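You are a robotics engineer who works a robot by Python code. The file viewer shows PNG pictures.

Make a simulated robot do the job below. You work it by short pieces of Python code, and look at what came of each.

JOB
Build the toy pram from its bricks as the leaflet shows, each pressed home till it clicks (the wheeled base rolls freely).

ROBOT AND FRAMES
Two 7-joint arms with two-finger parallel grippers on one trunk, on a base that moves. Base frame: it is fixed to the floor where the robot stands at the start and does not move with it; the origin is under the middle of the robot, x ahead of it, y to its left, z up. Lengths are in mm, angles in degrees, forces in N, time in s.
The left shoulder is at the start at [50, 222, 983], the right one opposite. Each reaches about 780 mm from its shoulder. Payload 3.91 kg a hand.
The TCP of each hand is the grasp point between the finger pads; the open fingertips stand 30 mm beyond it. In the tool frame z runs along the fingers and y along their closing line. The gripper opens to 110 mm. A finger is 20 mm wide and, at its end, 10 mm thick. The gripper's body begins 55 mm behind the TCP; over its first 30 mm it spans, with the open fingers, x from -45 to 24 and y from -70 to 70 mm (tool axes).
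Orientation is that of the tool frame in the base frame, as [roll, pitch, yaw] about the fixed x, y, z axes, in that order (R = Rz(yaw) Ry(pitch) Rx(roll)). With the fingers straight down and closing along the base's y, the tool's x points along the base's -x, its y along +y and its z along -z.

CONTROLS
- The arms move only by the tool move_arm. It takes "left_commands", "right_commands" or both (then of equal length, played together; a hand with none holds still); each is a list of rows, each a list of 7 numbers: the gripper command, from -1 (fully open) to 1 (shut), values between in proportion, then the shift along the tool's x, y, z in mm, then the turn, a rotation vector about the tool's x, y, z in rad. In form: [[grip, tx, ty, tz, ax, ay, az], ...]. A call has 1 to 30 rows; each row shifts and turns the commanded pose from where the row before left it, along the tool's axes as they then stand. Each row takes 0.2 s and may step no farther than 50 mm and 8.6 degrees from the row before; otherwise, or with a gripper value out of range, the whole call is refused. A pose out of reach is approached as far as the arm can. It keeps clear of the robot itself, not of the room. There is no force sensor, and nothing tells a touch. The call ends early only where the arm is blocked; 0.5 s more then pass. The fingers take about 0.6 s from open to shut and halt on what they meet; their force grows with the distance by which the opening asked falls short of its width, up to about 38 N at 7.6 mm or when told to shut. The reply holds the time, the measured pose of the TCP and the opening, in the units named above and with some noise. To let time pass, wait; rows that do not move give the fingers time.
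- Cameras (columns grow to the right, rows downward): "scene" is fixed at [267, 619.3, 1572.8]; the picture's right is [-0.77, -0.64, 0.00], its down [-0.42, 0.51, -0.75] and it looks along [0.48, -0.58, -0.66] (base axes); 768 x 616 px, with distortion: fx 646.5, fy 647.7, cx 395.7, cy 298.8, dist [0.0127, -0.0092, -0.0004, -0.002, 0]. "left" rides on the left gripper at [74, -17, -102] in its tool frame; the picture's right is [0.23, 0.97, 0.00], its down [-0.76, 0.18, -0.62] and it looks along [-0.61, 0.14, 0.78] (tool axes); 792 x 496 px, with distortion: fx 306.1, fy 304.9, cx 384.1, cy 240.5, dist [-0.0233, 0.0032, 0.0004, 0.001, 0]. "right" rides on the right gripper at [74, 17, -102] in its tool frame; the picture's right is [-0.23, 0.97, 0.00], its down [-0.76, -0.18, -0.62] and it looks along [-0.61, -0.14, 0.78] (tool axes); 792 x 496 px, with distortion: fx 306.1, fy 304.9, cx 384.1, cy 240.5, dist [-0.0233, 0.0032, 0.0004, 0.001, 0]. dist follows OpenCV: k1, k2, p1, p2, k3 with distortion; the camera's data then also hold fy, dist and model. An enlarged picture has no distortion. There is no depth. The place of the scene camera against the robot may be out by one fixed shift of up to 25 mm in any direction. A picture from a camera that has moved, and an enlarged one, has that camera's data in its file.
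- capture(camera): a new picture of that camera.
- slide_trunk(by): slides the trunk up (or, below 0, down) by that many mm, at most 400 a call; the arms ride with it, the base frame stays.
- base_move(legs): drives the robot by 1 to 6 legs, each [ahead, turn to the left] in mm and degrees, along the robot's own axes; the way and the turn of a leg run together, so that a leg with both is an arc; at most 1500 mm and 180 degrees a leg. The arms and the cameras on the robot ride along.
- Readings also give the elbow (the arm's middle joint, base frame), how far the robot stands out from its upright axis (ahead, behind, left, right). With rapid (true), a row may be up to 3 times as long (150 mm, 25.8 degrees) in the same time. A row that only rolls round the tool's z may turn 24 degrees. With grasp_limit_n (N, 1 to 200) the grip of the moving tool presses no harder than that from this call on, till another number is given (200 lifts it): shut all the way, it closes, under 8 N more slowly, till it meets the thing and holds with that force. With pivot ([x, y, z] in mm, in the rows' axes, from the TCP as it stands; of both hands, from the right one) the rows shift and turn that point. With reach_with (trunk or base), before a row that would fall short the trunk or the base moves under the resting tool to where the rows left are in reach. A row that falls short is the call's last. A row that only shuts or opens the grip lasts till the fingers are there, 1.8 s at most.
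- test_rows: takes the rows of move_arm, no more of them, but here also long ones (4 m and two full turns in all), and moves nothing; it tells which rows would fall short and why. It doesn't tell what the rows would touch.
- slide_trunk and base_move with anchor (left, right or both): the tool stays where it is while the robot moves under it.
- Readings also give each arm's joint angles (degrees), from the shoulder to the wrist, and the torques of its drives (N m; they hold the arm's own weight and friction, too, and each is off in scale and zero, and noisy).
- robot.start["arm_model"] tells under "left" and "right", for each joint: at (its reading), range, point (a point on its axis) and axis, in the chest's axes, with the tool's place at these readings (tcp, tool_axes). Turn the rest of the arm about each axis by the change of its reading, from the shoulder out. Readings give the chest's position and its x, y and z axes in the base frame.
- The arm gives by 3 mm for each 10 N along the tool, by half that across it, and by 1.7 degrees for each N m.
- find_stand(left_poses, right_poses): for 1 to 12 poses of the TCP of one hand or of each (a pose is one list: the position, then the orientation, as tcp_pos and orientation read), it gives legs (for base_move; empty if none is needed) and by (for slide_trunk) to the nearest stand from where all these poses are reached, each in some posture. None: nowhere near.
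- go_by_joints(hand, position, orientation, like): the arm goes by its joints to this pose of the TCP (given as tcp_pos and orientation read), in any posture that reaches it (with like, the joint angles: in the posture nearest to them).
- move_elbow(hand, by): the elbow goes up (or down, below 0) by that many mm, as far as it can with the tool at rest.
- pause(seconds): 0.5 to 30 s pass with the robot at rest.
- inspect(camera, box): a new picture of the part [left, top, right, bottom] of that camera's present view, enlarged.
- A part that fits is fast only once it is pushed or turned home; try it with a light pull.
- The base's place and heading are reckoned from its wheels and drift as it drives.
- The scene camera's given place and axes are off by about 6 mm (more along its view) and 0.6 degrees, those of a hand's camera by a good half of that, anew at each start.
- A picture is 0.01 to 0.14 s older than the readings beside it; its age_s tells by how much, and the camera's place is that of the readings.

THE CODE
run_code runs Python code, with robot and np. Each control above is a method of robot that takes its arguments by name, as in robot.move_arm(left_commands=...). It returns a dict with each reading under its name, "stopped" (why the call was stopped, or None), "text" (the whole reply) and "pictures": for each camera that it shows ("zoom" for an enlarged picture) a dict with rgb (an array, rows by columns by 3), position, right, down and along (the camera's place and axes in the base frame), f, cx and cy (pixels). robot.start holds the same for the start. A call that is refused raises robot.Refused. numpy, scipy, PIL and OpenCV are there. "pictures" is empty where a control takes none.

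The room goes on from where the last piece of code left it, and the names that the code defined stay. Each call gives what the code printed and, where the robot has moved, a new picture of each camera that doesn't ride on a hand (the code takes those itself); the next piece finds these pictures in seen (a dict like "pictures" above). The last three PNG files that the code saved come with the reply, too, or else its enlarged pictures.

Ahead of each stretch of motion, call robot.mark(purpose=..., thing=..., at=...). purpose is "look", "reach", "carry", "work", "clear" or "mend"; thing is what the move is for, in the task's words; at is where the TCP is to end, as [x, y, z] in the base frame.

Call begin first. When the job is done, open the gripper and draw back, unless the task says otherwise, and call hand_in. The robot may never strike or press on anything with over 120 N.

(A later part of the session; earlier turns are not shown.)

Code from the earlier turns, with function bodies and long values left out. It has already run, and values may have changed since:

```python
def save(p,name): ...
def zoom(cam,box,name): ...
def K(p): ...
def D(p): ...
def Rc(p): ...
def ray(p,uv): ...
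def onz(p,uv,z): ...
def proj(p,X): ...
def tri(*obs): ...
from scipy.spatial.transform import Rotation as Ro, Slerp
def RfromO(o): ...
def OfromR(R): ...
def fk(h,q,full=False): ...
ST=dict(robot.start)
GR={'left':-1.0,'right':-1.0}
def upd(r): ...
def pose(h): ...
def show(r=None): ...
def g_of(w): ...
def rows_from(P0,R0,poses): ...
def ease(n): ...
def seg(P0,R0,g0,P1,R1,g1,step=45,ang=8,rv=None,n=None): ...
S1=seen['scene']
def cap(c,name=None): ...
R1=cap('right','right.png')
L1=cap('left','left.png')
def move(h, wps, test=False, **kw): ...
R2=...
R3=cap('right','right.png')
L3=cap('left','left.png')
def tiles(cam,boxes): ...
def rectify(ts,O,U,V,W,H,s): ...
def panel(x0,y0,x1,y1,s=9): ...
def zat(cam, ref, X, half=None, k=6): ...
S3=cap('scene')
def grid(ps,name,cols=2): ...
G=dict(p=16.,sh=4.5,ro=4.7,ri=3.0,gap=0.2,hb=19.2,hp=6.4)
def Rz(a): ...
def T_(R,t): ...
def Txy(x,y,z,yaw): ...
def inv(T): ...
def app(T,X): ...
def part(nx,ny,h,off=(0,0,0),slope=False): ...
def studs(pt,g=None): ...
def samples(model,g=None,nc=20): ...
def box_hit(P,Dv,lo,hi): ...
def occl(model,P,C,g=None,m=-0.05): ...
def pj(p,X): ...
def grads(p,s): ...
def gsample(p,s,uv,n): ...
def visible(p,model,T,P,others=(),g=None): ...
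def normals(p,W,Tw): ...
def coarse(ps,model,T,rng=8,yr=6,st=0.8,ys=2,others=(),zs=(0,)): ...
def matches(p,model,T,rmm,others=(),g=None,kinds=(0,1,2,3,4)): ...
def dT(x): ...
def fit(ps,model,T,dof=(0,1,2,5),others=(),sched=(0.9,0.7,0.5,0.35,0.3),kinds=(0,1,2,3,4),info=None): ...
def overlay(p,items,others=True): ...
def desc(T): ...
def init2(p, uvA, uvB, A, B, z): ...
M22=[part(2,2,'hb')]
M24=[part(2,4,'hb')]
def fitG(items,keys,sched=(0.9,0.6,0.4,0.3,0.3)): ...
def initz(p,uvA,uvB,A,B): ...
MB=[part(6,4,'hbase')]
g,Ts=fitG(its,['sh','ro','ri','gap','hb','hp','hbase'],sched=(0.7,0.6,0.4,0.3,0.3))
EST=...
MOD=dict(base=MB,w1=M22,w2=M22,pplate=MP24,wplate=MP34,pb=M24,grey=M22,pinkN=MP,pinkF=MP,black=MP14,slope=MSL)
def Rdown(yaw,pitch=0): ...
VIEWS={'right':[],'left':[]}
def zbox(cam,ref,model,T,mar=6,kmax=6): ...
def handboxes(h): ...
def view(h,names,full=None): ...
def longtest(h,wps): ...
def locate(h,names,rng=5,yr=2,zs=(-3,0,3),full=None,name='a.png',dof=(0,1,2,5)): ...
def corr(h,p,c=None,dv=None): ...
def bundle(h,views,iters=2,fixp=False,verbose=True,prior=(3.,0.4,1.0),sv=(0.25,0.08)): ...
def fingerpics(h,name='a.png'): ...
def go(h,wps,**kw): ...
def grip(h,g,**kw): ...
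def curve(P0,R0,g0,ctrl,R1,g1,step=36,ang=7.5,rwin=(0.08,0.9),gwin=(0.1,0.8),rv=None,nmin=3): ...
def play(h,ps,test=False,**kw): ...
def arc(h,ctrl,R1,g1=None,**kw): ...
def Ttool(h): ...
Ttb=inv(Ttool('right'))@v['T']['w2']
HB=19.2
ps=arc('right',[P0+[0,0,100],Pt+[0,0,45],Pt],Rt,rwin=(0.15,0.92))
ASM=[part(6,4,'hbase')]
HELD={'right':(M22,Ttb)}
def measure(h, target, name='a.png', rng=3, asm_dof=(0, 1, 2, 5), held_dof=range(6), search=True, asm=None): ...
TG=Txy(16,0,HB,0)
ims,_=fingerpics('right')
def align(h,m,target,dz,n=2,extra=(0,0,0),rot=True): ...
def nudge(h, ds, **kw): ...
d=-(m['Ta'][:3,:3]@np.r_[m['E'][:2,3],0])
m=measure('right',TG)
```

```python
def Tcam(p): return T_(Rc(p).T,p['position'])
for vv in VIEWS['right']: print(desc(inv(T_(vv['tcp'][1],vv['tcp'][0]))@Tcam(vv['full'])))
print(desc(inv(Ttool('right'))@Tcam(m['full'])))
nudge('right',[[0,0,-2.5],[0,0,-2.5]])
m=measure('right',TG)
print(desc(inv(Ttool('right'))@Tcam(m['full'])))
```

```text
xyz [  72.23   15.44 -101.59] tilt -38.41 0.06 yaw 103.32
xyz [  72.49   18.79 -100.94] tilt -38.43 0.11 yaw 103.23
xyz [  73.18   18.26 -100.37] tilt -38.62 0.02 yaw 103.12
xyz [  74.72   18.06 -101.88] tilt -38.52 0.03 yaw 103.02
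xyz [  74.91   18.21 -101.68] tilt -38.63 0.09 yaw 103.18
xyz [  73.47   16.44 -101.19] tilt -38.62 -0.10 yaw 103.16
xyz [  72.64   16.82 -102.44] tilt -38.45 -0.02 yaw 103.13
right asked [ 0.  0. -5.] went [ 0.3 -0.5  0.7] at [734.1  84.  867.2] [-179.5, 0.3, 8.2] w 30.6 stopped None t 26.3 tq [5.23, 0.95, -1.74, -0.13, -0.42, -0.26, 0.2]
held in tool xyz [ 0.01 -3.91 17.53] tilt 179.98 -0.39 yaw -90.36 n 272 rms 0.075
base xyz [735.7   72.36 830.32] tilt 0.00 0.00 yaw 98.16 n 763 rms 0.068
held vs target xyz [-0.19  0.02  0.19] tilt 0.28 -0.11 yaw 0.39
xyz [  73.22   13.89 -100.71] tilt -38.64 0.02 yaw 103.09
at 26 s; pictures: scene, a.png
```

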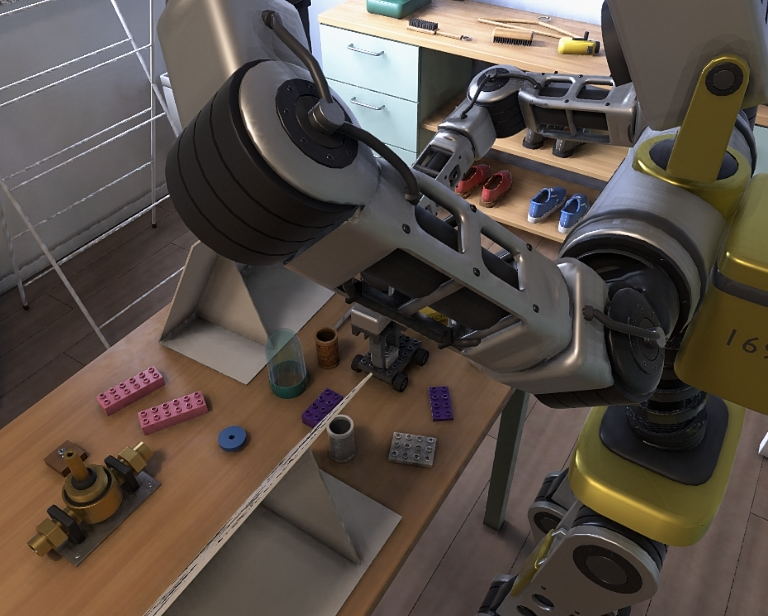

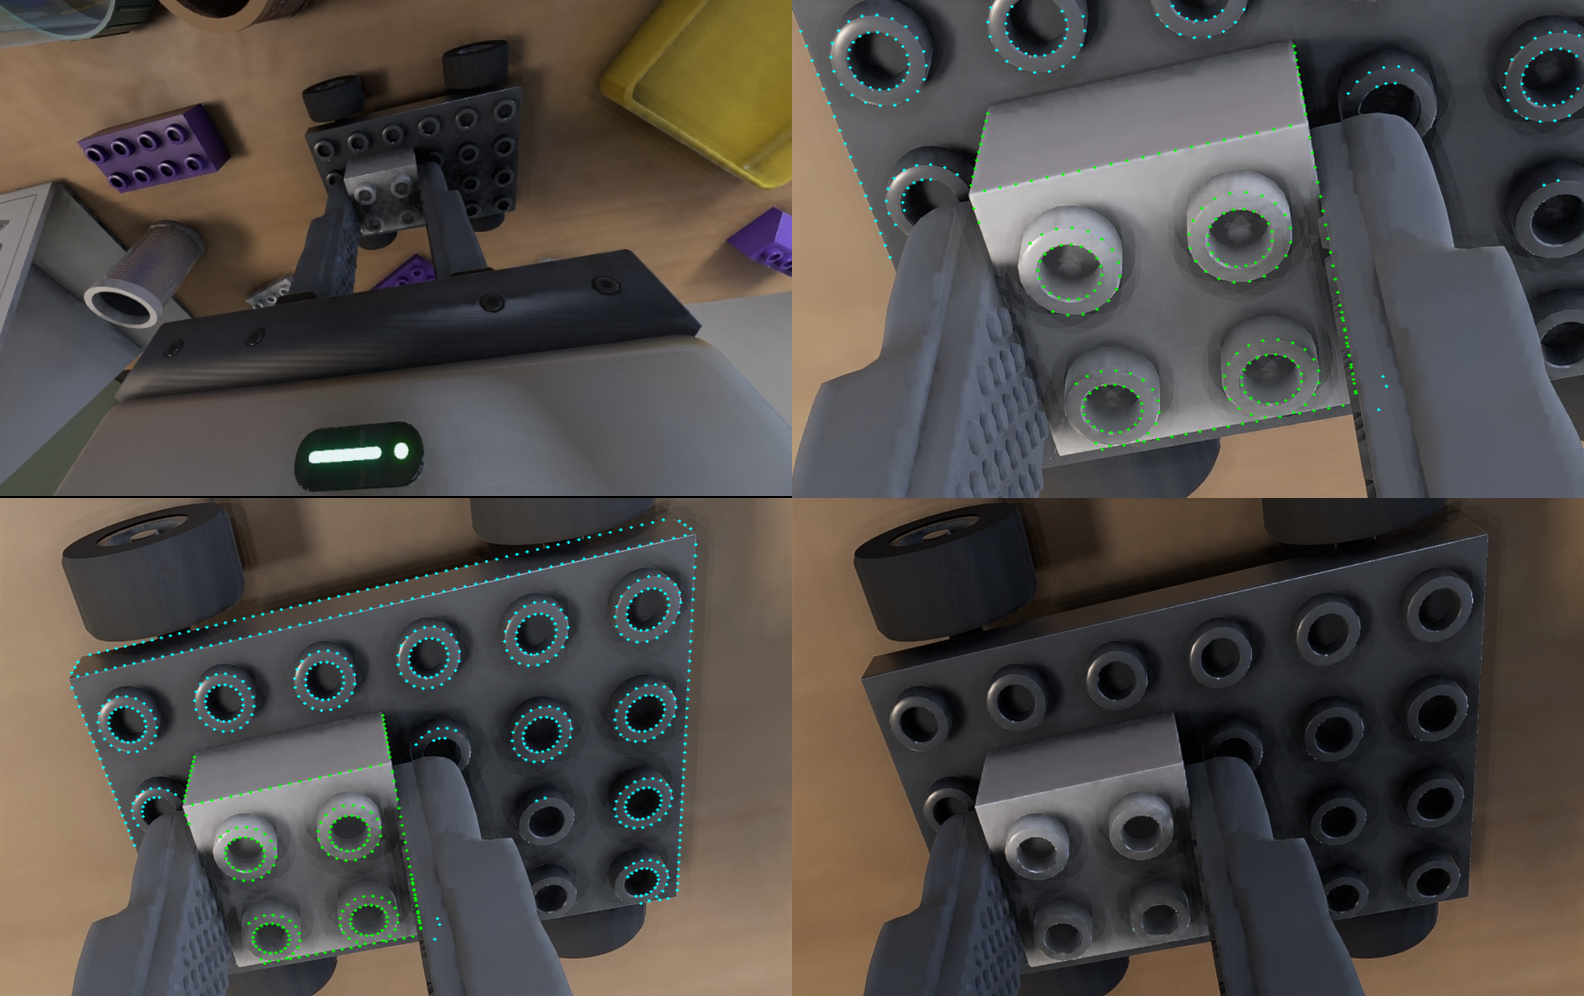

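```python
TTC={'right':T_(RfromO([-38.55,0.03,103.15]),[73.6,17.0,-101.6]),'left':T_(RfromO([-38.55,0.0,76.85]),[73.6,-17.0,-101.6])}
print(desc(inv(T_(VIEWS['left'][0]['tcp'][1],VIEWS['left'][0]['tcp'][0]))@Tcam(L3)))
def stamp(h,p):
    # put the picture's camera rigidly on the present tool reading
    if h in TTC:
        p['raw']=Tcam(p);T=Ttool(h)@TTC[h];p['position']=T[:3,3];p['right'],p['down'],p['along']=T[:3,:3].T;p.pop('_R',None)
    return p
def cap(c,name=None):
    p=stamp(c,robot.capture(camera=c)['pictures'][c])
    if name: save(p,name)
    return p
_zbox=zbox;_zat=zat
def zbox(cam,*a,**k): return stamp(cam,_zbox(cam,*a,**k))
def zat(cam,*a,**k): return stamp(cam,_zat(cam,*a,**k))
mprev=m
nudge('right',[[0,0,6],[0,0,5],[0,0,2]])
EST['base']=Txy(0,0,3,0)@EST['base']
HELD['right']=(M22,TTC['right']@inv(Tcam(m['full']))@m['Th'])
EST['base']=Ttool('right')@HELD['right'][1]@inv(TG)
m=measure('right',TG,asm_dof=range(6))
pz=zat('scene',S3,[736,70,825]);save(pz,'b.png')
```

```text
xyz [  72.58  -17.18 -101.77] tilt -38.62 0.02 yaw 76.79
right asked [ 0  0 13] went [-0.5 -0.5  0.6] at [733.6  83.5 867.8] [-179.5, 0.3, 8.2] w 30.6 stopped None t 27.4 tq [12.88, 0.7, 4.96, 1.31, -0.07, -0.06, 0.21]
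held in tool xyz [ 0.56 -0.85 16.78] tilt 179.88 -0.46 yaw -90.25 n 266 rms 0.082
base xyz [736.21  68.88 831.66] tilt -0.10 -0.09 yaw 98.11 n 769 rms 0.069
held vs target xyz [-0.13  0.02  0.15] tilt 0.28 0.04 yaw 0.35
at 27 s; pictures: scene, a.png, b.png
```

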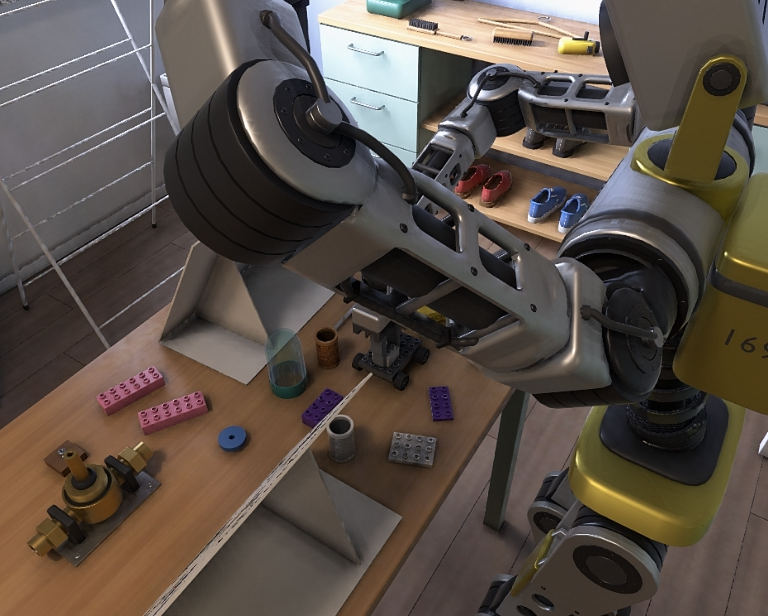

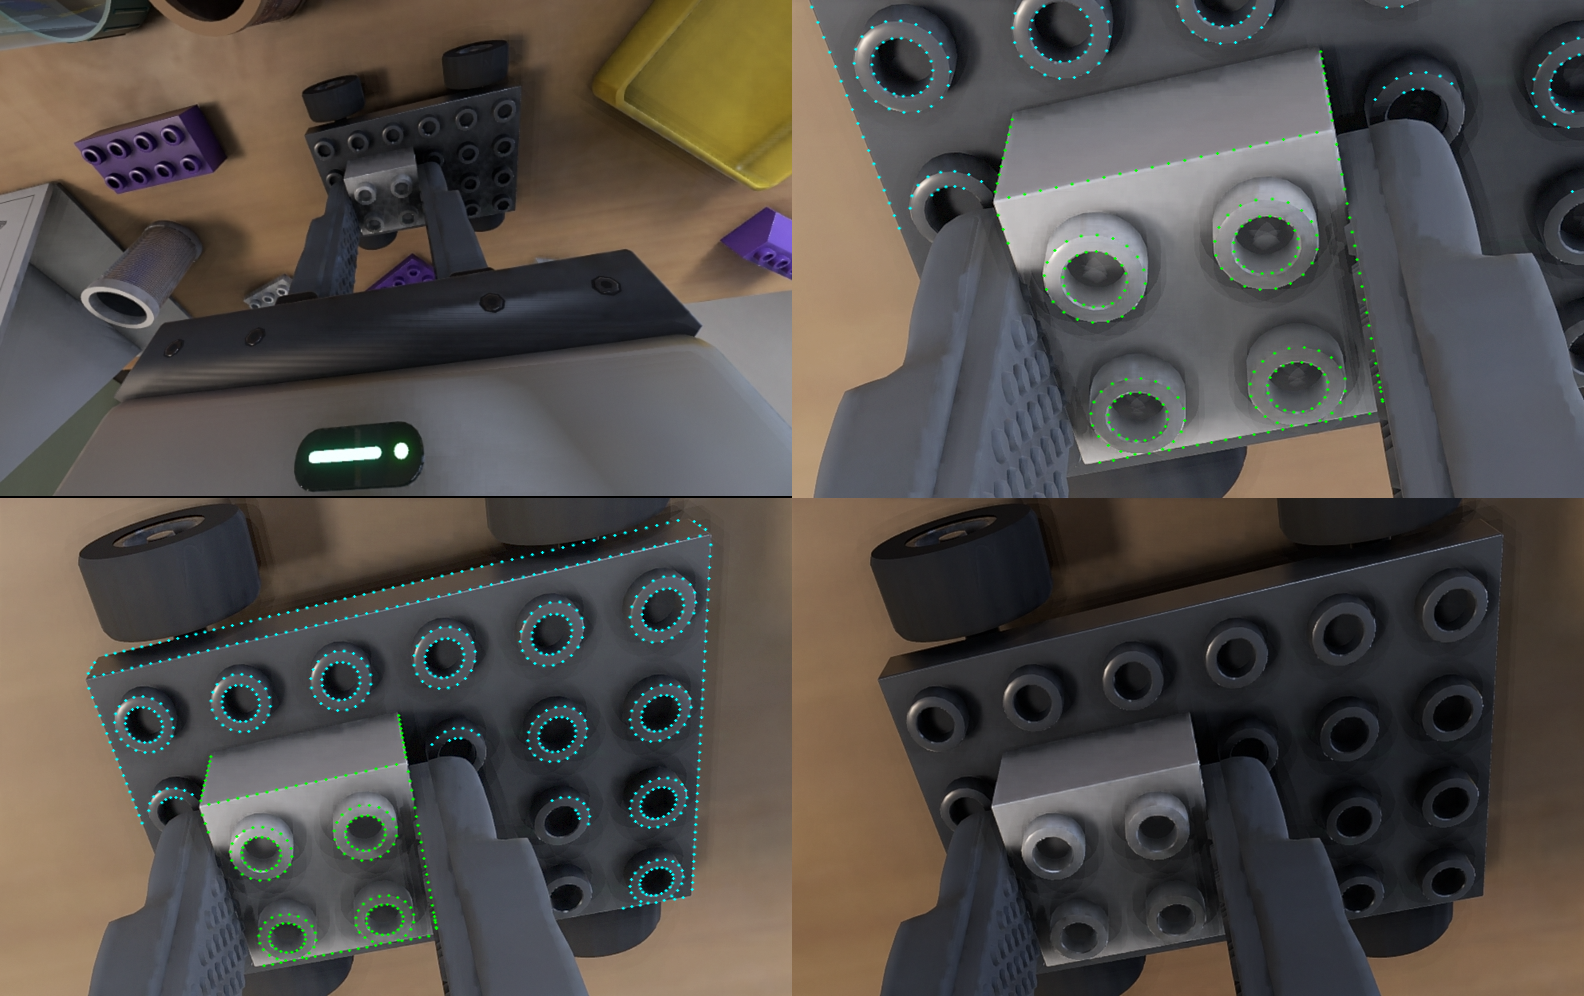

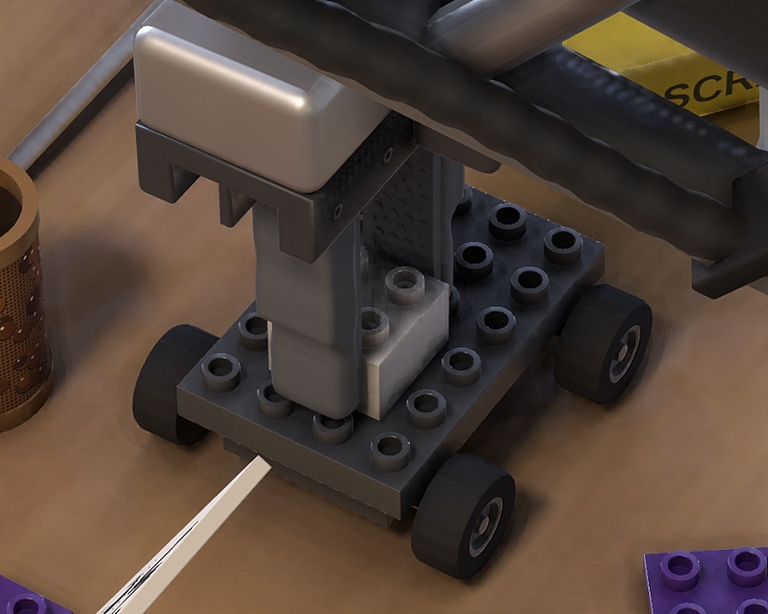

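```python
Tsb=Ts[4];pz['boxes']=[(T_(Tsb[:3,:3],Tsb[:3,3]),[-22,-28,2],[60,28,200])]
T=coarse([pz],MB,Tsb,rng=3,st=0.5,yr=0,zs=(0,1,2,3));T=fit([pz],MB,T,dof=(0,2,5));print('scene: base change (u,v,z)',desc(inv(Tsb)@T))
grid([overlay(pz,[(MB,T)]),overlay(pz,[(MB,Tsb)])],'a.png')
for mm in (mprev,m):
    q=corr('right',mm['full']);Tq=mm['Ta']@inv(Txy(736.5,69.3,830.8,98.2))@EST['pb']
    Tq=coarse([q],M24,Tq,rng=3,st=0.5,yr=0,zs=(-3,-2,-1,0));Tq=fit([q],M24,Tq,sched=(1.2,1,.8,.8));print('purple vs base',desc(inv(mm['Ta'])@Tq))
```

```text
scene: base change (u,v,z) xyz [0.15 1.   2.64] tilt 0.00 0.00 yaw -0.21
purple vs base xyz [138.12 -35.68 -13.44] tilt 0.00 0.00 yaw -90.55
purple vs base xyz [141.03 -35.45 -14.44] tilt 0.00 0.00 yaw -90.54
at 27 s; pictures: a.png
```

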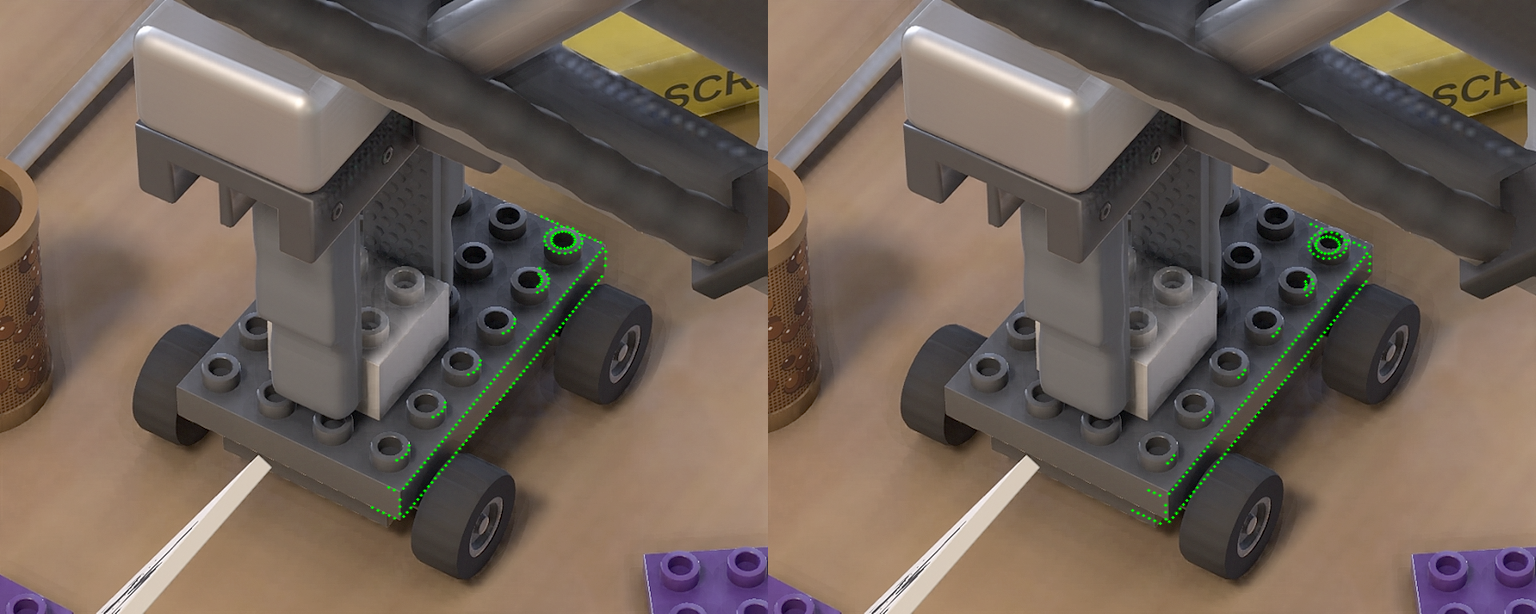

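```python
ASM=[part(6,4,'hbase'),part(2,2,'hb',(16,0,HB))];MOD['base']=ASM
G['hb']=19.15
EST['base']=Txy(736.5,68.5,831,98.15)
robot.mark(purpose='clear',thing='first white 2x2 brick',at=[734.,84.,900.])
upd(robot.move_arm(right_commands=[[1,0,0,2,0,0,0],[g_of(48),0,0,0,0,0,0]]));GR['right']=g_of(48)
P0=pose('right')[0];Pt=np.r_[EST['w1'][:2,3],868]
ps=arc('right',[P0+[0,0,75],Pt+[0,0,70],Pt],Rdown(78.3),g_of(54),rwin=(0.15,0.92),gwin=(0.2,0.6))
print(np.array([np.r_[p[0],OfromR(p[1])[2]] for p in ps]));t=play('right',ps,test=True);print(t)
if 'every' in t[0]:
    robot.mark(purpose='reach',thing='second white 2x2 brick',at=[626.,-34.,835.])
    play('right',ps)
    v=locate('right',['w1'])
    print('in tool',desc(inv(Ttool('right'))@v['T']['w1']))
```

```text
[[733.02  80.17 885.11   8.2 ]
 [723.34  69.9  903.6   12.27]
 [713.82  59.79 912.29  19.23]
 [703.26  48.58 917.93  26.19]
 [692.21  36.85 921.05  33.14]
 [680.98  24.92 921.98  40.1 ]
 [669.75  13.   920.86  47.06]
 [658.72   1.28 917.62  54.02]
 [648.14  -9.95 912.02  60.97]
 [638.5  -20.18 903.59  67.93]
 [630.75 -28.41 891.77  74.89]
 [626.53 -32.89 877.93  78.3 ]
 [625.75 -33.72 868.    78.3 ]]
('every row is in reach', 13)
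right at [623.6 -35.5 866.4] err [-2.15 -1.78 -1.6 ] rot err [-0.12 -0.08 -0.1 ] w 53.3 t 31.0 q [86.5, 25.9, -126.7, 127.3, -118.2, 62.8, 39.1] elb [723.9, -265.8, 1197.6] chest z 1228.5
w1 xyz [624.28 -35.27 816.8 ] tilt 0.00 0.00 yaw -101.67 n 281 rms 0.064
in tool xyz [ 0.45  0.54 49.6 ] tilt 179.90 -0.10 yaw 179.87
at 31 s; pictures: scene, a.png
```

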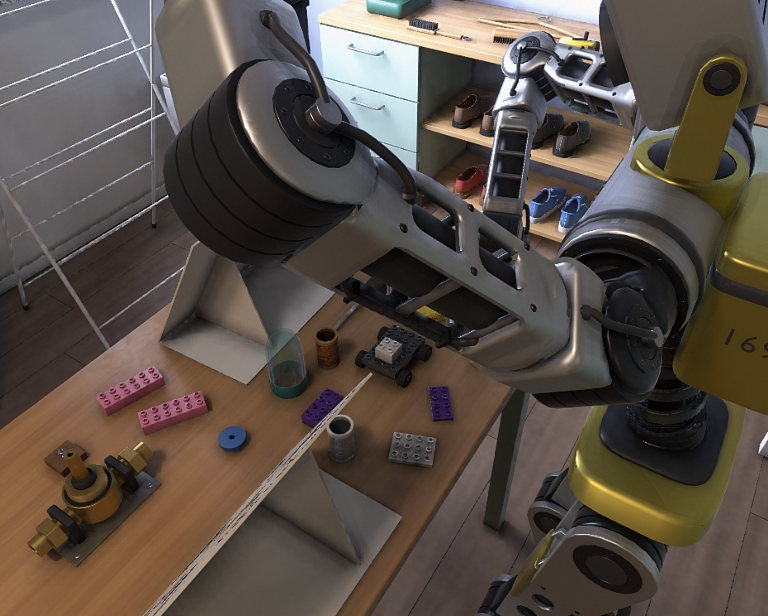

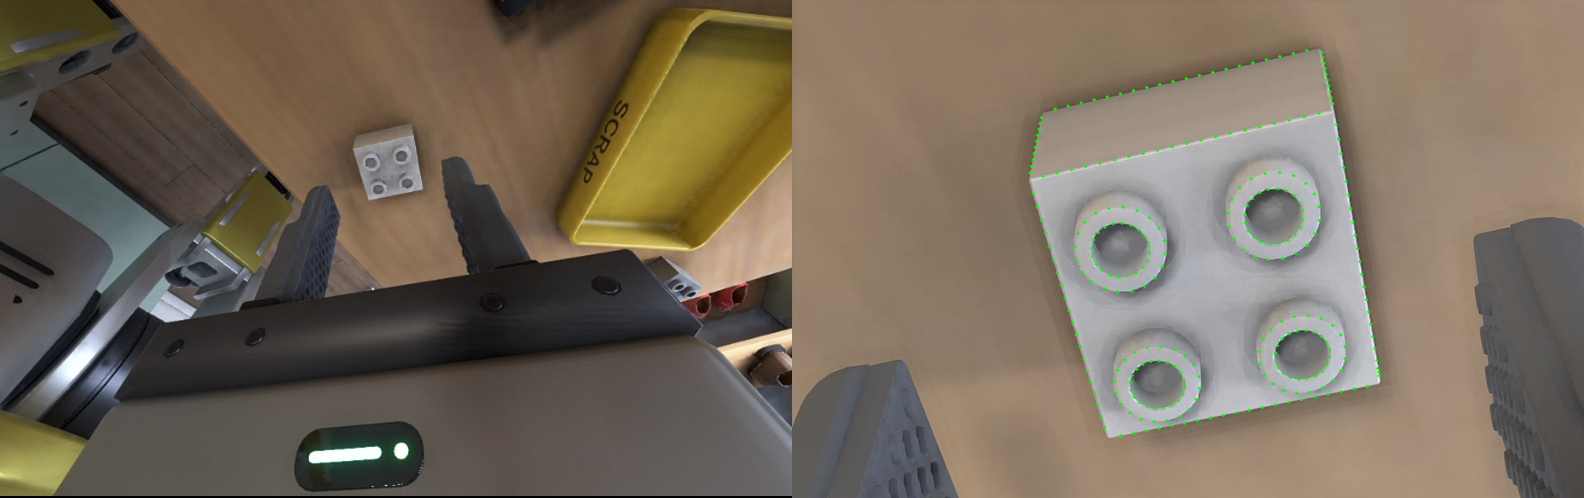

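```python
TB0=Txy(736.5,69.3,831,98.2)
SB={'T':Tsb}
def scene_base(name='b.png',rng=16,boxes=None,dof=(0,1,5)):
    p=zat('scene',S3,app(SB['T'],[0,0,15]))
    if boxes: p['boxes']=boxes
    T=coarse([p],ASM,SB['T'],rng=rng,st=0.8,yr=2,ys=1);T=fit([p],ASM,T,dof=dof);SB['T']=T
    print('scene: base change since start',desc(inv(Tsb)@T));grid([overlay(p,[(ASM,T)]),p['rgb']],name)
    return TB0@inv(Tsb)@T
EST['base']=scene_base();print(desc(EST['base']))
def descend(h,Tobj,Ttb,w,n=3):
    Tn=Tobj@inv(Ttb);P0,R0=pose(h)
    ps=seg(P0,R0,GR[h],Tn[:3,3],Tn[:3,:3],g_of(w),n=n)
    # finish the sideways part early
    out=[]
    for (P,R,g),s,sz in zip(ps,[0.8,1,1,1,1],[0.45,0.85,1] if n==3 else ease(n)):
        Q=P0+(Tn[:3,3]-P0)*np.array([s,s,sz]);out.append((Q,R,g))
    return play(h,out)
def TTB(x,z,yaw,tilt=0): return T_(Ro.from_euler('y',tilt,degrees=True).as_matrix(),[0,0,30])@T_(RfromO([180,0,yaw]),[x,0,z-30])
Ttb=TTB(0,17,180)
descend('right',v['T']['w1'],Ttb,46)
grip('right',1.0)
HELD['right']=(M22,Ttb)
```

```text
scene: base change since start xyz [-9.59  0.38  0.  ] tilt 0.00 0.00 yaw -0.17
xyz [737.49  59.75 831.  ] tilt 0.00 0.00 yaw 98.03
right at [623.5 -34.6 835.1] err [-0.78  0.67  1.3 ] rot err [-0.22 -0.06  0.27] w 45.7 t 32.2 q [82.0, 23.9, -129.1, 122.2, -122.4, 60.3, 39.0] elb [724.6, -257.0, 1176.3] chest z 1229.0
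right grip 30.7 [623.6, -34.5, 834.9] None
at 33 s; pictures: scene, b.png
```

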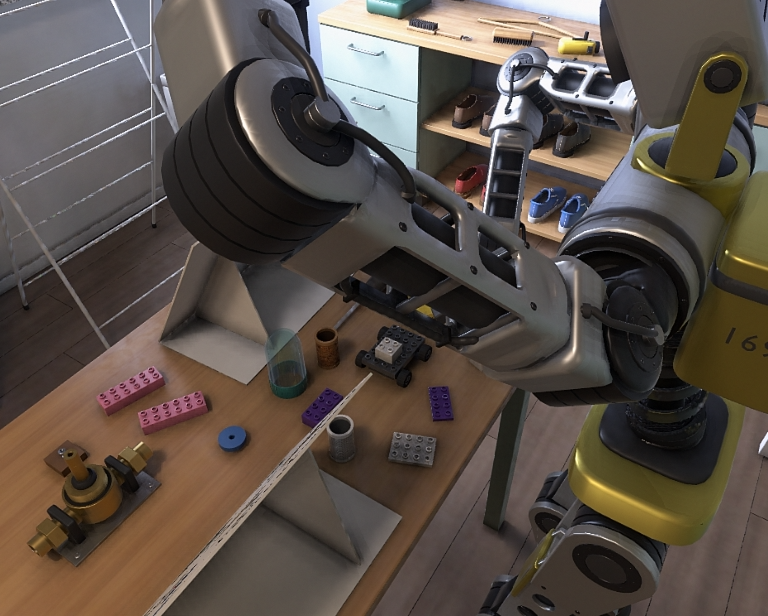

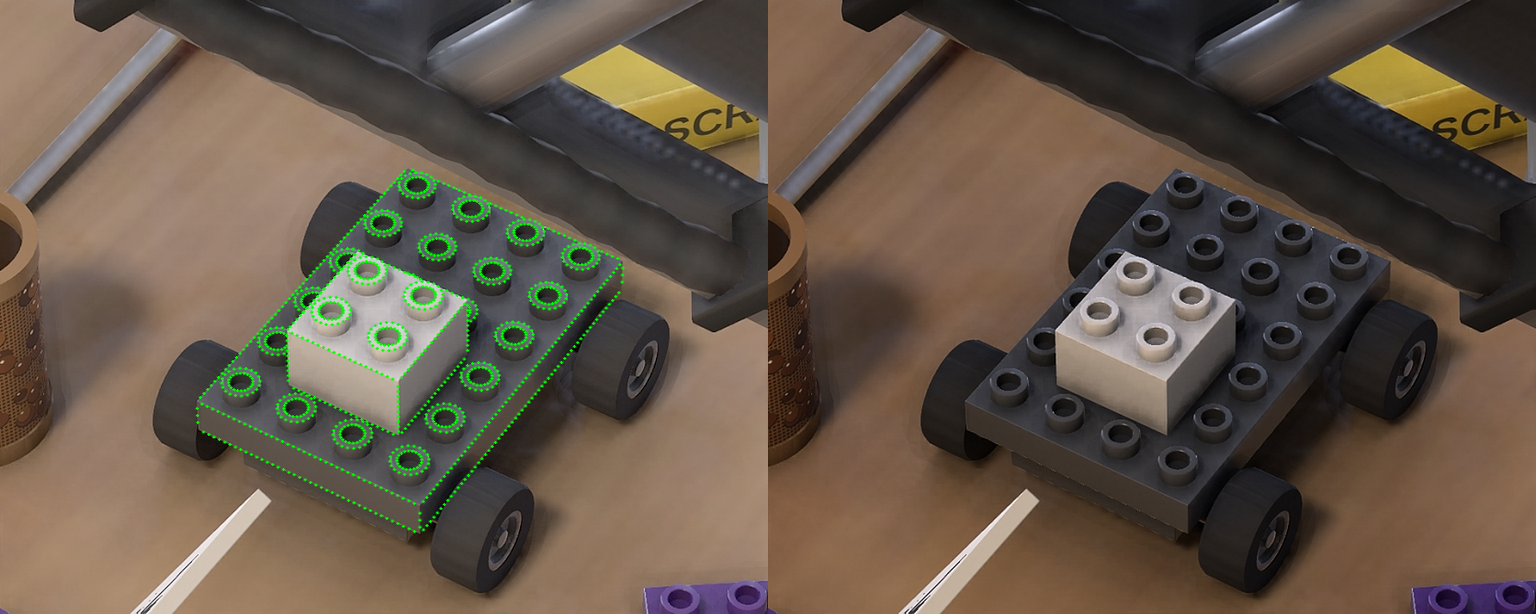

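```python
def level(Tt,tilt=0):
    y=np.degrees(np.arctan2(-Tt[0,1],Tt[1,1]))+180
    return Rdown(y,tilt)
def carry(h,TG,dz,off=(0,0),lift=100,drop=45,thing='',mid=None,test_only=False,**kw):
    Tt=EST['base']@Txy(off[0],off[1],dz,0)@TG@inv(HELD[h][1]);P0=pose(h)[0];Pt=Tt[:3,3]
    ctrl=[P0+[0,0,lift]]+(mid or [])+[Pt+[0,0,drop],Pt]
    ps=arc(h,ctrl,Tt[:3,:3],**{'rwin':(0.15,0.92),**kw})
    t=play(h,ps,test=True)
    if test_only or 'every' not in t[0]:
        print(np.array([np.r_[p[0],OfromR(p[1])] for p in ps]));print(t);return ps
    robot.mark(purpose='carry',thing=thing,at=[float(x) for x in Pt-[0,0,dz]])
    play(h,ps)
SB['T_chk']=scene_base(rng=3)
TG=Txy(-16,0,HB,180)
carry('right',TG,15,off=(-5,0),thing='second white 2x2 brick')
m=measure('right',TG)
```

```text
scene: base change since start xyz [-9.6   0.36  0.  ] tilt 0.00 0.00 yaw -0.17
right at [740.   39.5 883.1] err [-0.43  0.54  0.9 ] rot err [ 0.37  0.25 -0.03] w 30.7 t 34.6 q [89.1, 15.8, -119.3, 99.0, -95.9, 60.7, -5.3] elb [733.8, -215.7, 1213.7] chest z 1230.3
held in tool xyz [-1.38 -0.87 16.03] tilt -179.93 0.08 yaw -179.95 n 255 rms 0.073
base xyz [736.65  58.43 830.34] tilt 0.00 0.00 yaw 98.04 n 1052 rms 0.098
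held vs target xyz [ 4.48 -0.26 17.52] tilt -0.13 0.32 yaw -0.09
at 35 s; pictures: scene, b.png, a.png
```

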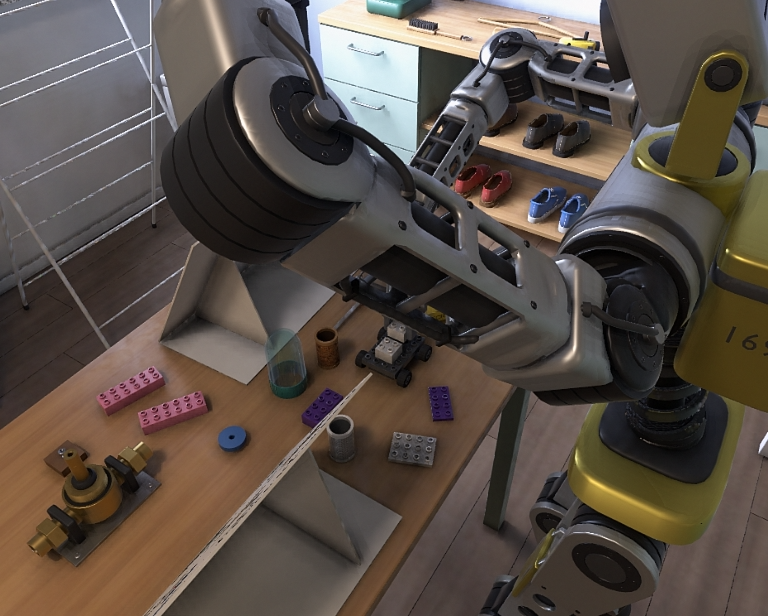

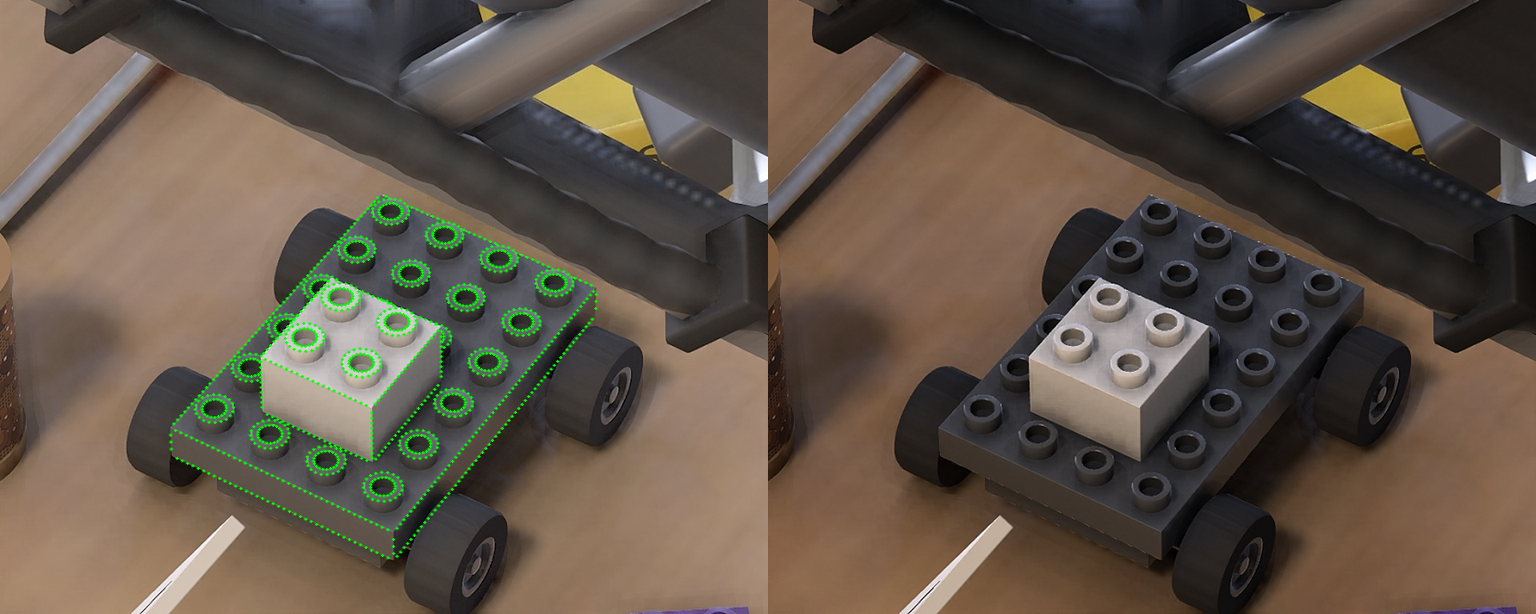

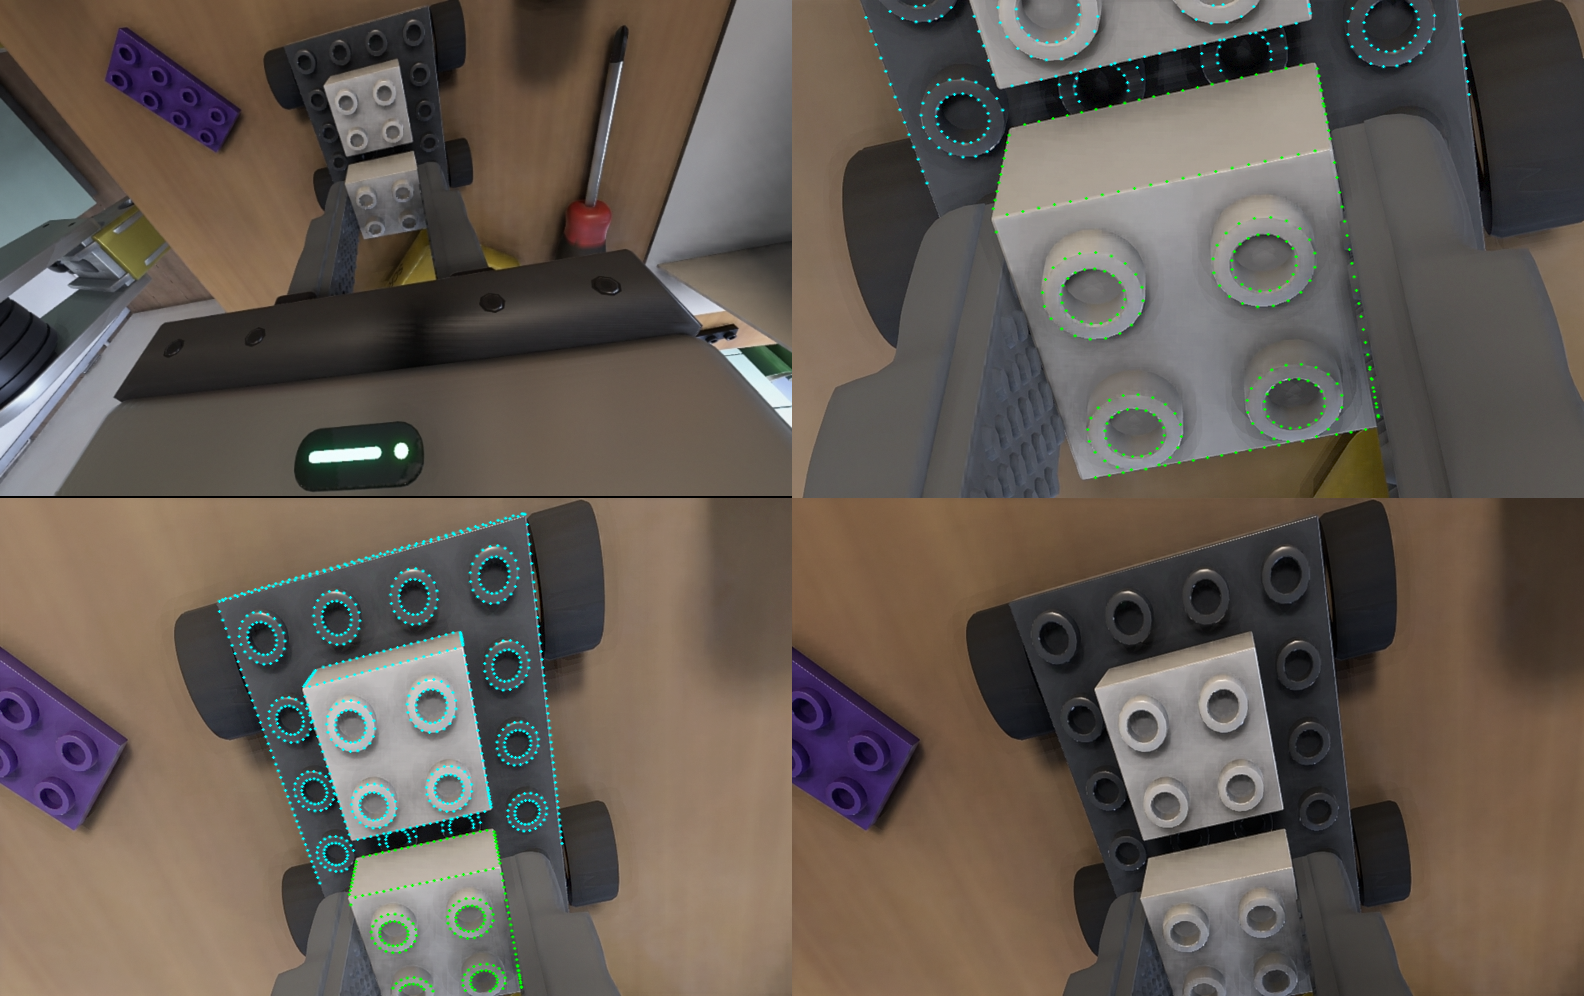

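```python
def press(h,m,TG,over,thing,bias=(0,0)):
    # from the measured offset: take out the rest sideways, go down to the seat and 'over' mm beyond
    Tg=m['Ta']@TG;e=m['E'][:3,3];d=-(Tg[:3,:3]@np.array([e[0]-bias[0],e[1]-bias[1],0]));tot=e[2]+over
    robot.mark(purpose='work',thing=thing,at=[float(x) for x in pose(h)[0]+d-[0,0,e[2]]])
    first=max(e[2]-5,0.5);rest=tot-first;n=int(np.ceil(rest/3.3))
    nudge(h,[d+[0,0,-first]]+[[0,0,-rest/n]]*n)
align('right',m,TG,7,extra=(0.6,0,0))
m=measure('right',TG)
if np.abs(m['E'][:2,3]).max()<1.3:
    press('right',m,TG,10,'second white 2x2 brick',bias=(0.1,0))
    m=measure('right',TG,name='b.png')
```

```text
right at [742.1  44.1 872.6] err [2.43 0.64 0.03] rot err [-0.15 -0.2  -0.09] w 30.7 t 35.4 q [88.4, 14.5, -119.5, 97.7, -96.4, 60.8, -4.8] elb [735.2, -209.2, 1206.8] chest z 1223.5
held in tool xyz [-1.4  -0.84 16.06] tilt -179.65 0.08 yaw 179.87 n 264 rms 0.082
base xyz [738.25  58.54 831.98] tilt 0.00 0.00 yaw 98.16 n 961 rms 0.082
held vs target xyz [0.27 0.95 5.36] tilt 0.45 -0.18 yaw -0.03
right asked [ -0.96   0.03 -15.36] went [-2.5  2.3 -6.5] at [739.6  46.4 866.1] [179.8, 0.0, 98.0] w 30.7 stopped None t 37.1 tq [4.96, 1.28, -1.92, 0.16, -0.26, -0.31, 0.17]
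held in tool xyz [-1.16 -0.76 15.7 ] tilt -179.39 -0.06 yaw 179.76 n 252 rms 0.088
base xyz [736.78  60.96 831.01] tilt 0.00 0.00 yaw 98.02 n 893 rms 0.084
held vs target xyz [-0.03  0.05  0.18] tilt 0.81 0.06 yaw 0.22
at 37 s; pictures: scene, a.png, b.png
```

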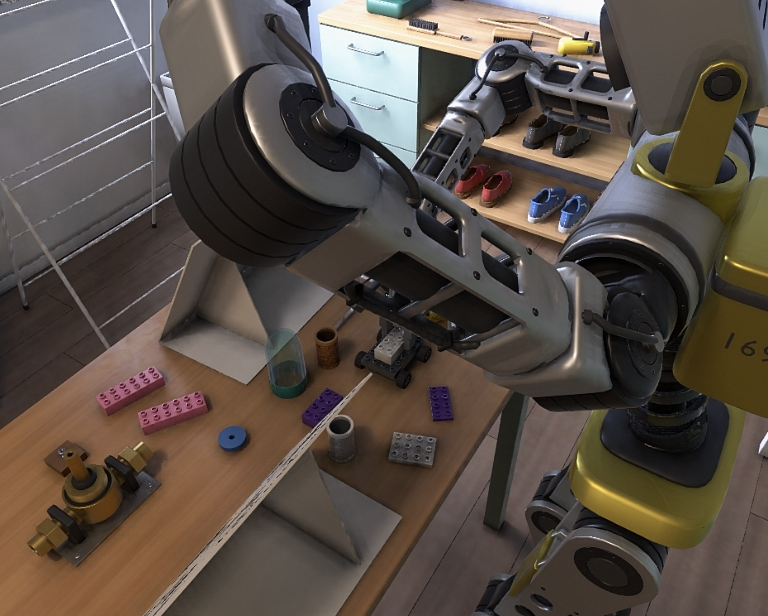

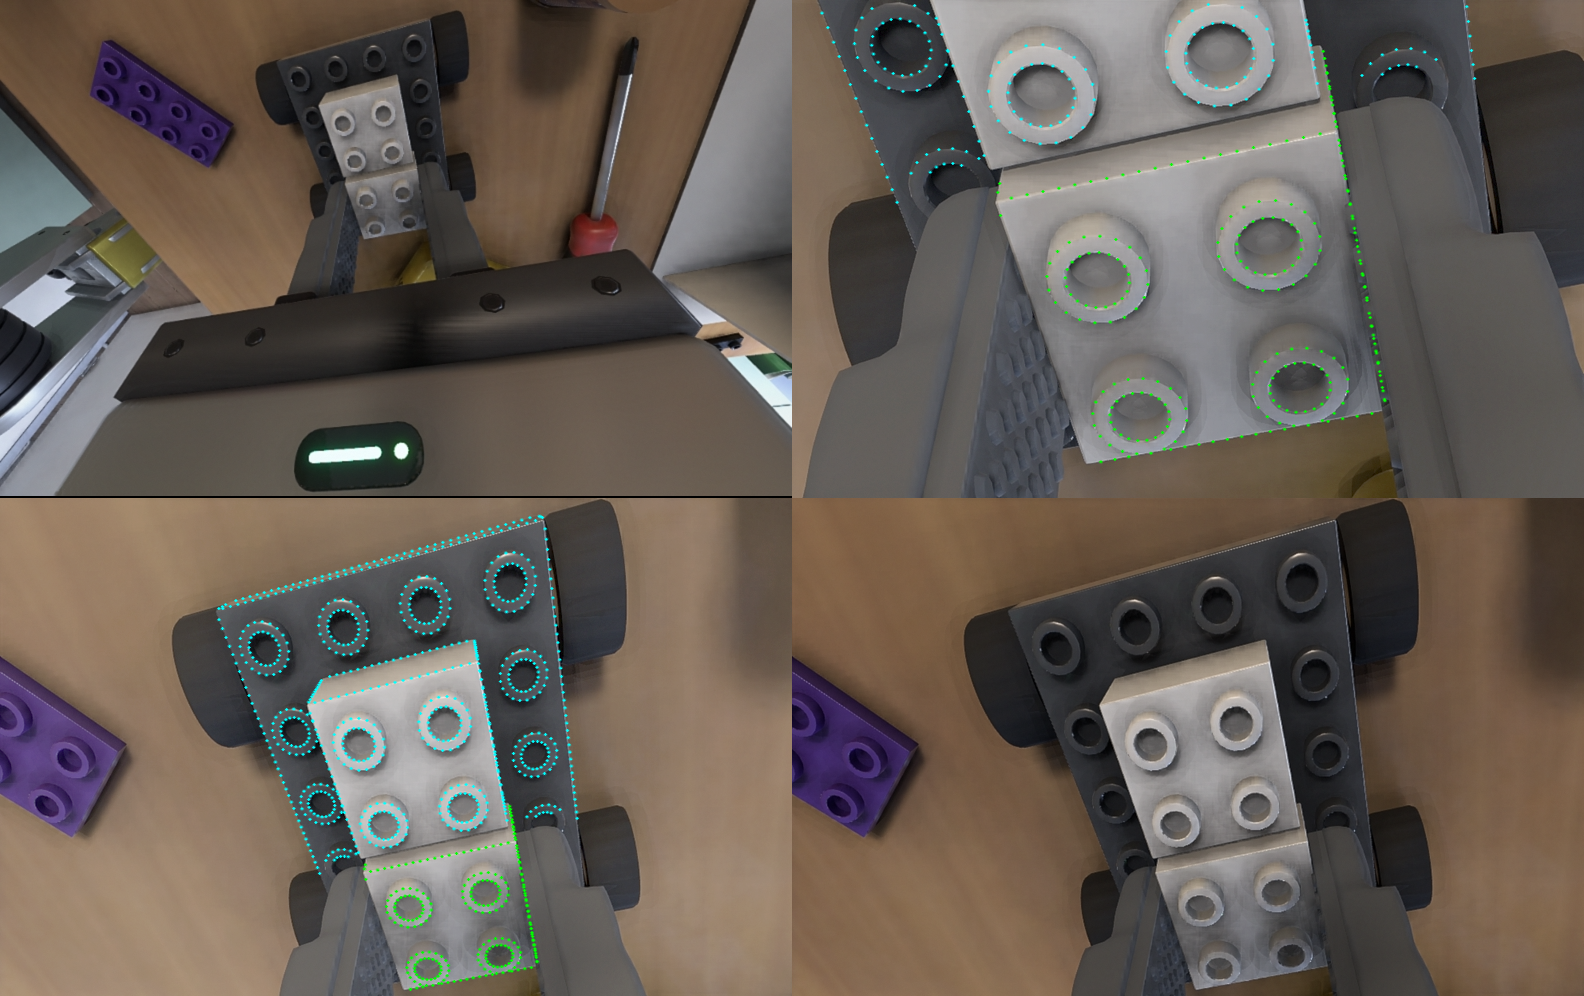

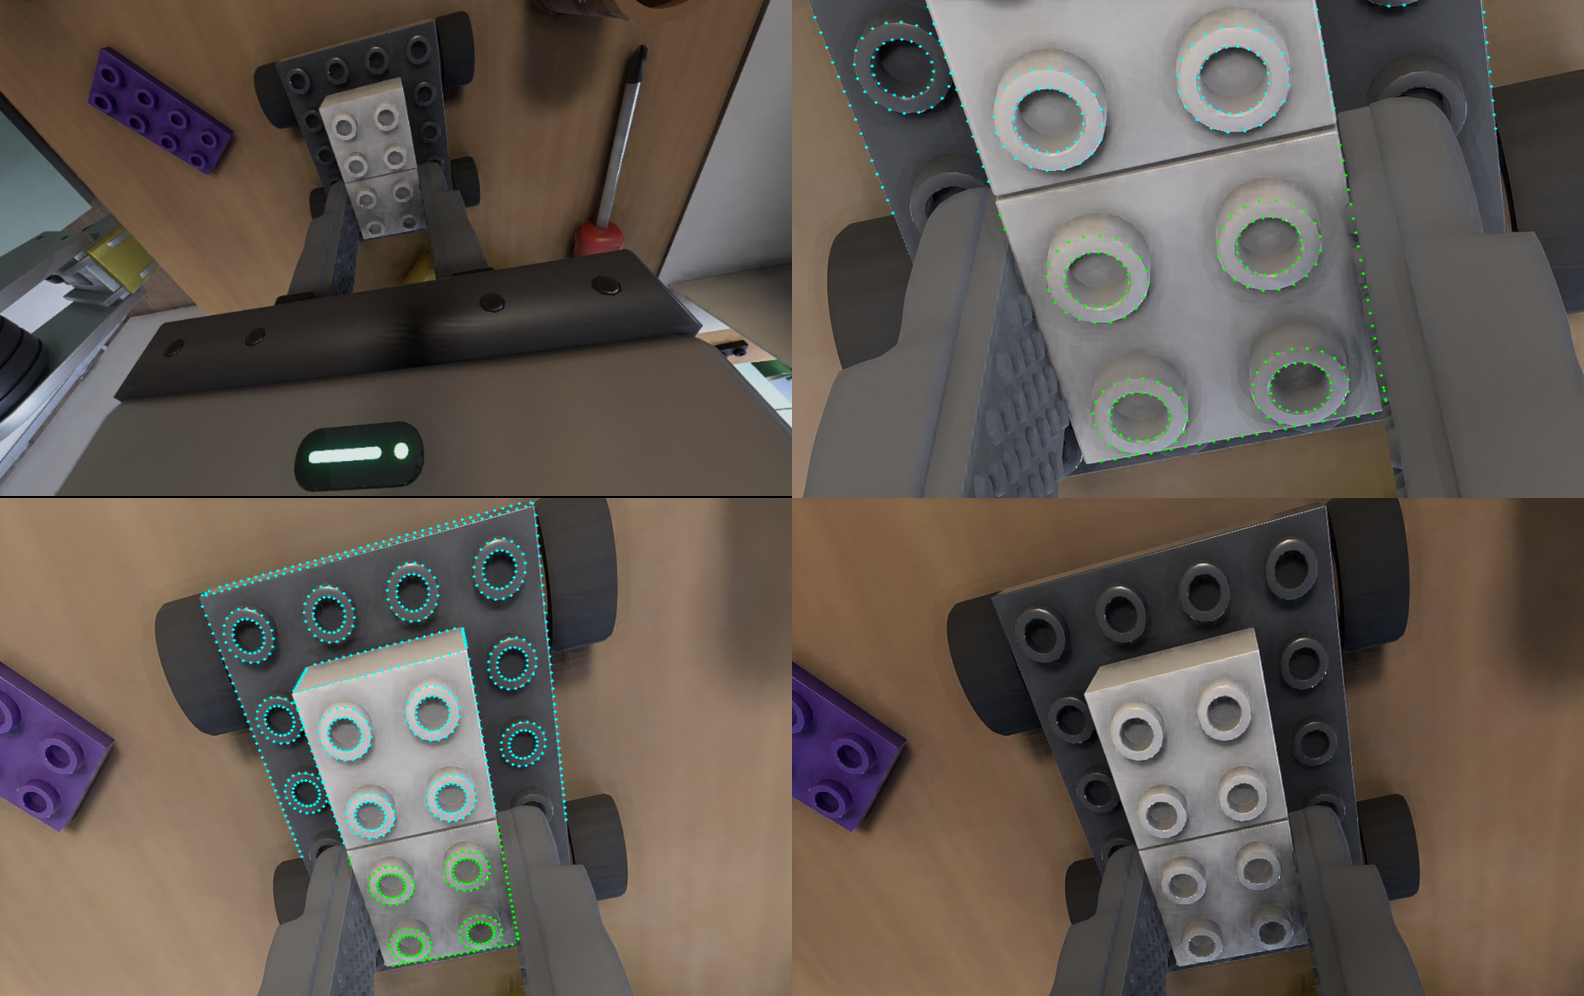

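```python
ASM=ASM+[part(2,2,'hb',(-16,0,HB))];MOD['base']=ASM
Sx=cap('scene')
def rob(X):
    x,y,hd=ST['robot x, y, heading'];return Rz(-hd)@(np.array(X)-[x,y,0])
for z in (800,850,900,950):
    print(z,[rob(onz(Sx,uv,z)).round(0) for uv in [(572,480),(596,412),(690,535)]])
for z in (700,750,800): print('hip',z,rob(onz(Sx,(608,570),z)).round(0),rob(onz(Sx,(560,555),z)).round(0))
print('table edge',[rob(onz(S1,uv,790)).round(0) for uv in [(572,291),(470,462),(380,598)]])
print('table edge',[rob(onz(R2,uv,798)).round(0) for uv in [(496,81),(300,156),(150,213)]])
for n,uvs in dict(st1_base=[(343,137),(140,97),(335,207)],valve_nut=[(424,168)],wood=[(432,206)],st2_bottom=[(390,71)]).items(): print(n,[onz(L3,uv,800).round(0) for uv in uvs])
print('st2 top corner',tri((S1,(372,373)),(L1,(392,220)),(R1,(133,262))),onz(S1,(372,373),1055))
print('st1 top-left',tri((S1,(192,243)),(R3,(130,212))),'top-right',tri((S1,(356,123)),(R3,(558,93))),tri((L3,(37,175)),(R3,(558,93))))
print('dome top',tri((S1,(284,336)),(L3,(329,105))),tri((S1,(284,336)),(R1,(195,99))))
print('cup top',tri((S1,(341,426)),(L3,(373,27))),'brown',tri((S1,(327,335)),(L3,(286,88))))
z=zoom('scene',[470,380,768,616],'a.png')
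```

```text
800 [array([ 52.,  45., 800.]), array([ 63., -86., 800.]), array([-105.,   43.,  800.])]
850 [array([ 48.,  81., 850.]), array([ 58., -42., 850.]), array([-98.,  79., 850.])]
900 [array([ 44., 117., 900.]), array([ 54.,   2., 900.]), array([-92., 115., 900.])]
950 [array([ 40., 153., 950.]), array([ 49.,  47., 950.]), array([-86., 151., 950.])]
hip 700 [-33.  84. 700.] [ 31.  98. 700.]
hip 750 [-32. 113. 750.] [ 29. 127. 750.]
hip 800 [-30. 143. 800.] [ 27. 156. 800.]
table edge [array([ 195., -346.,  790.]), array([187.,  87., 790.]), array([191., 315., 790.])]
table edge [array([ 201., -350.,  798.]), array([205.,  -4., 798.]), array([212., 343., 798.])]
st1_base [array([899., 252., 800.]), array([ 965., -163.,  800.]), array([1081.,  284.,  800.])]
valve_nut [array([902., 450., 800.])]
wood [array([989., 515., 800.])]
st2_bottom [array([741., 300., 800.])]
st2 top corner (array([ 593.6,  269.1, 1047.4]), [3.0, 3.5, 4.1]) [ 585.59  276.5  1055.  ]
st1 top-left (array([ 926.5,  258.2, 1056.6]), [3.6, 3.6]) top-right (array([1004.8, -160.7, 1046.5]), [3.2, 3.2]) (array([1006.1, -152.8, 1068.1]), [0.8, 0.8])
dome top (array([808.1, 215.7, 923.3]), [1.6, 1.6]) (array([838.4, 204.1, 904.8]), [10.6, 10.6])
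cup top (array([680.4, 244.3, 852.2]), [2.3, 2.3]) brown (array([827.6, 123.6, 843.4]), [3.3, 3.3])
at 37 s; pictures: a.png
```

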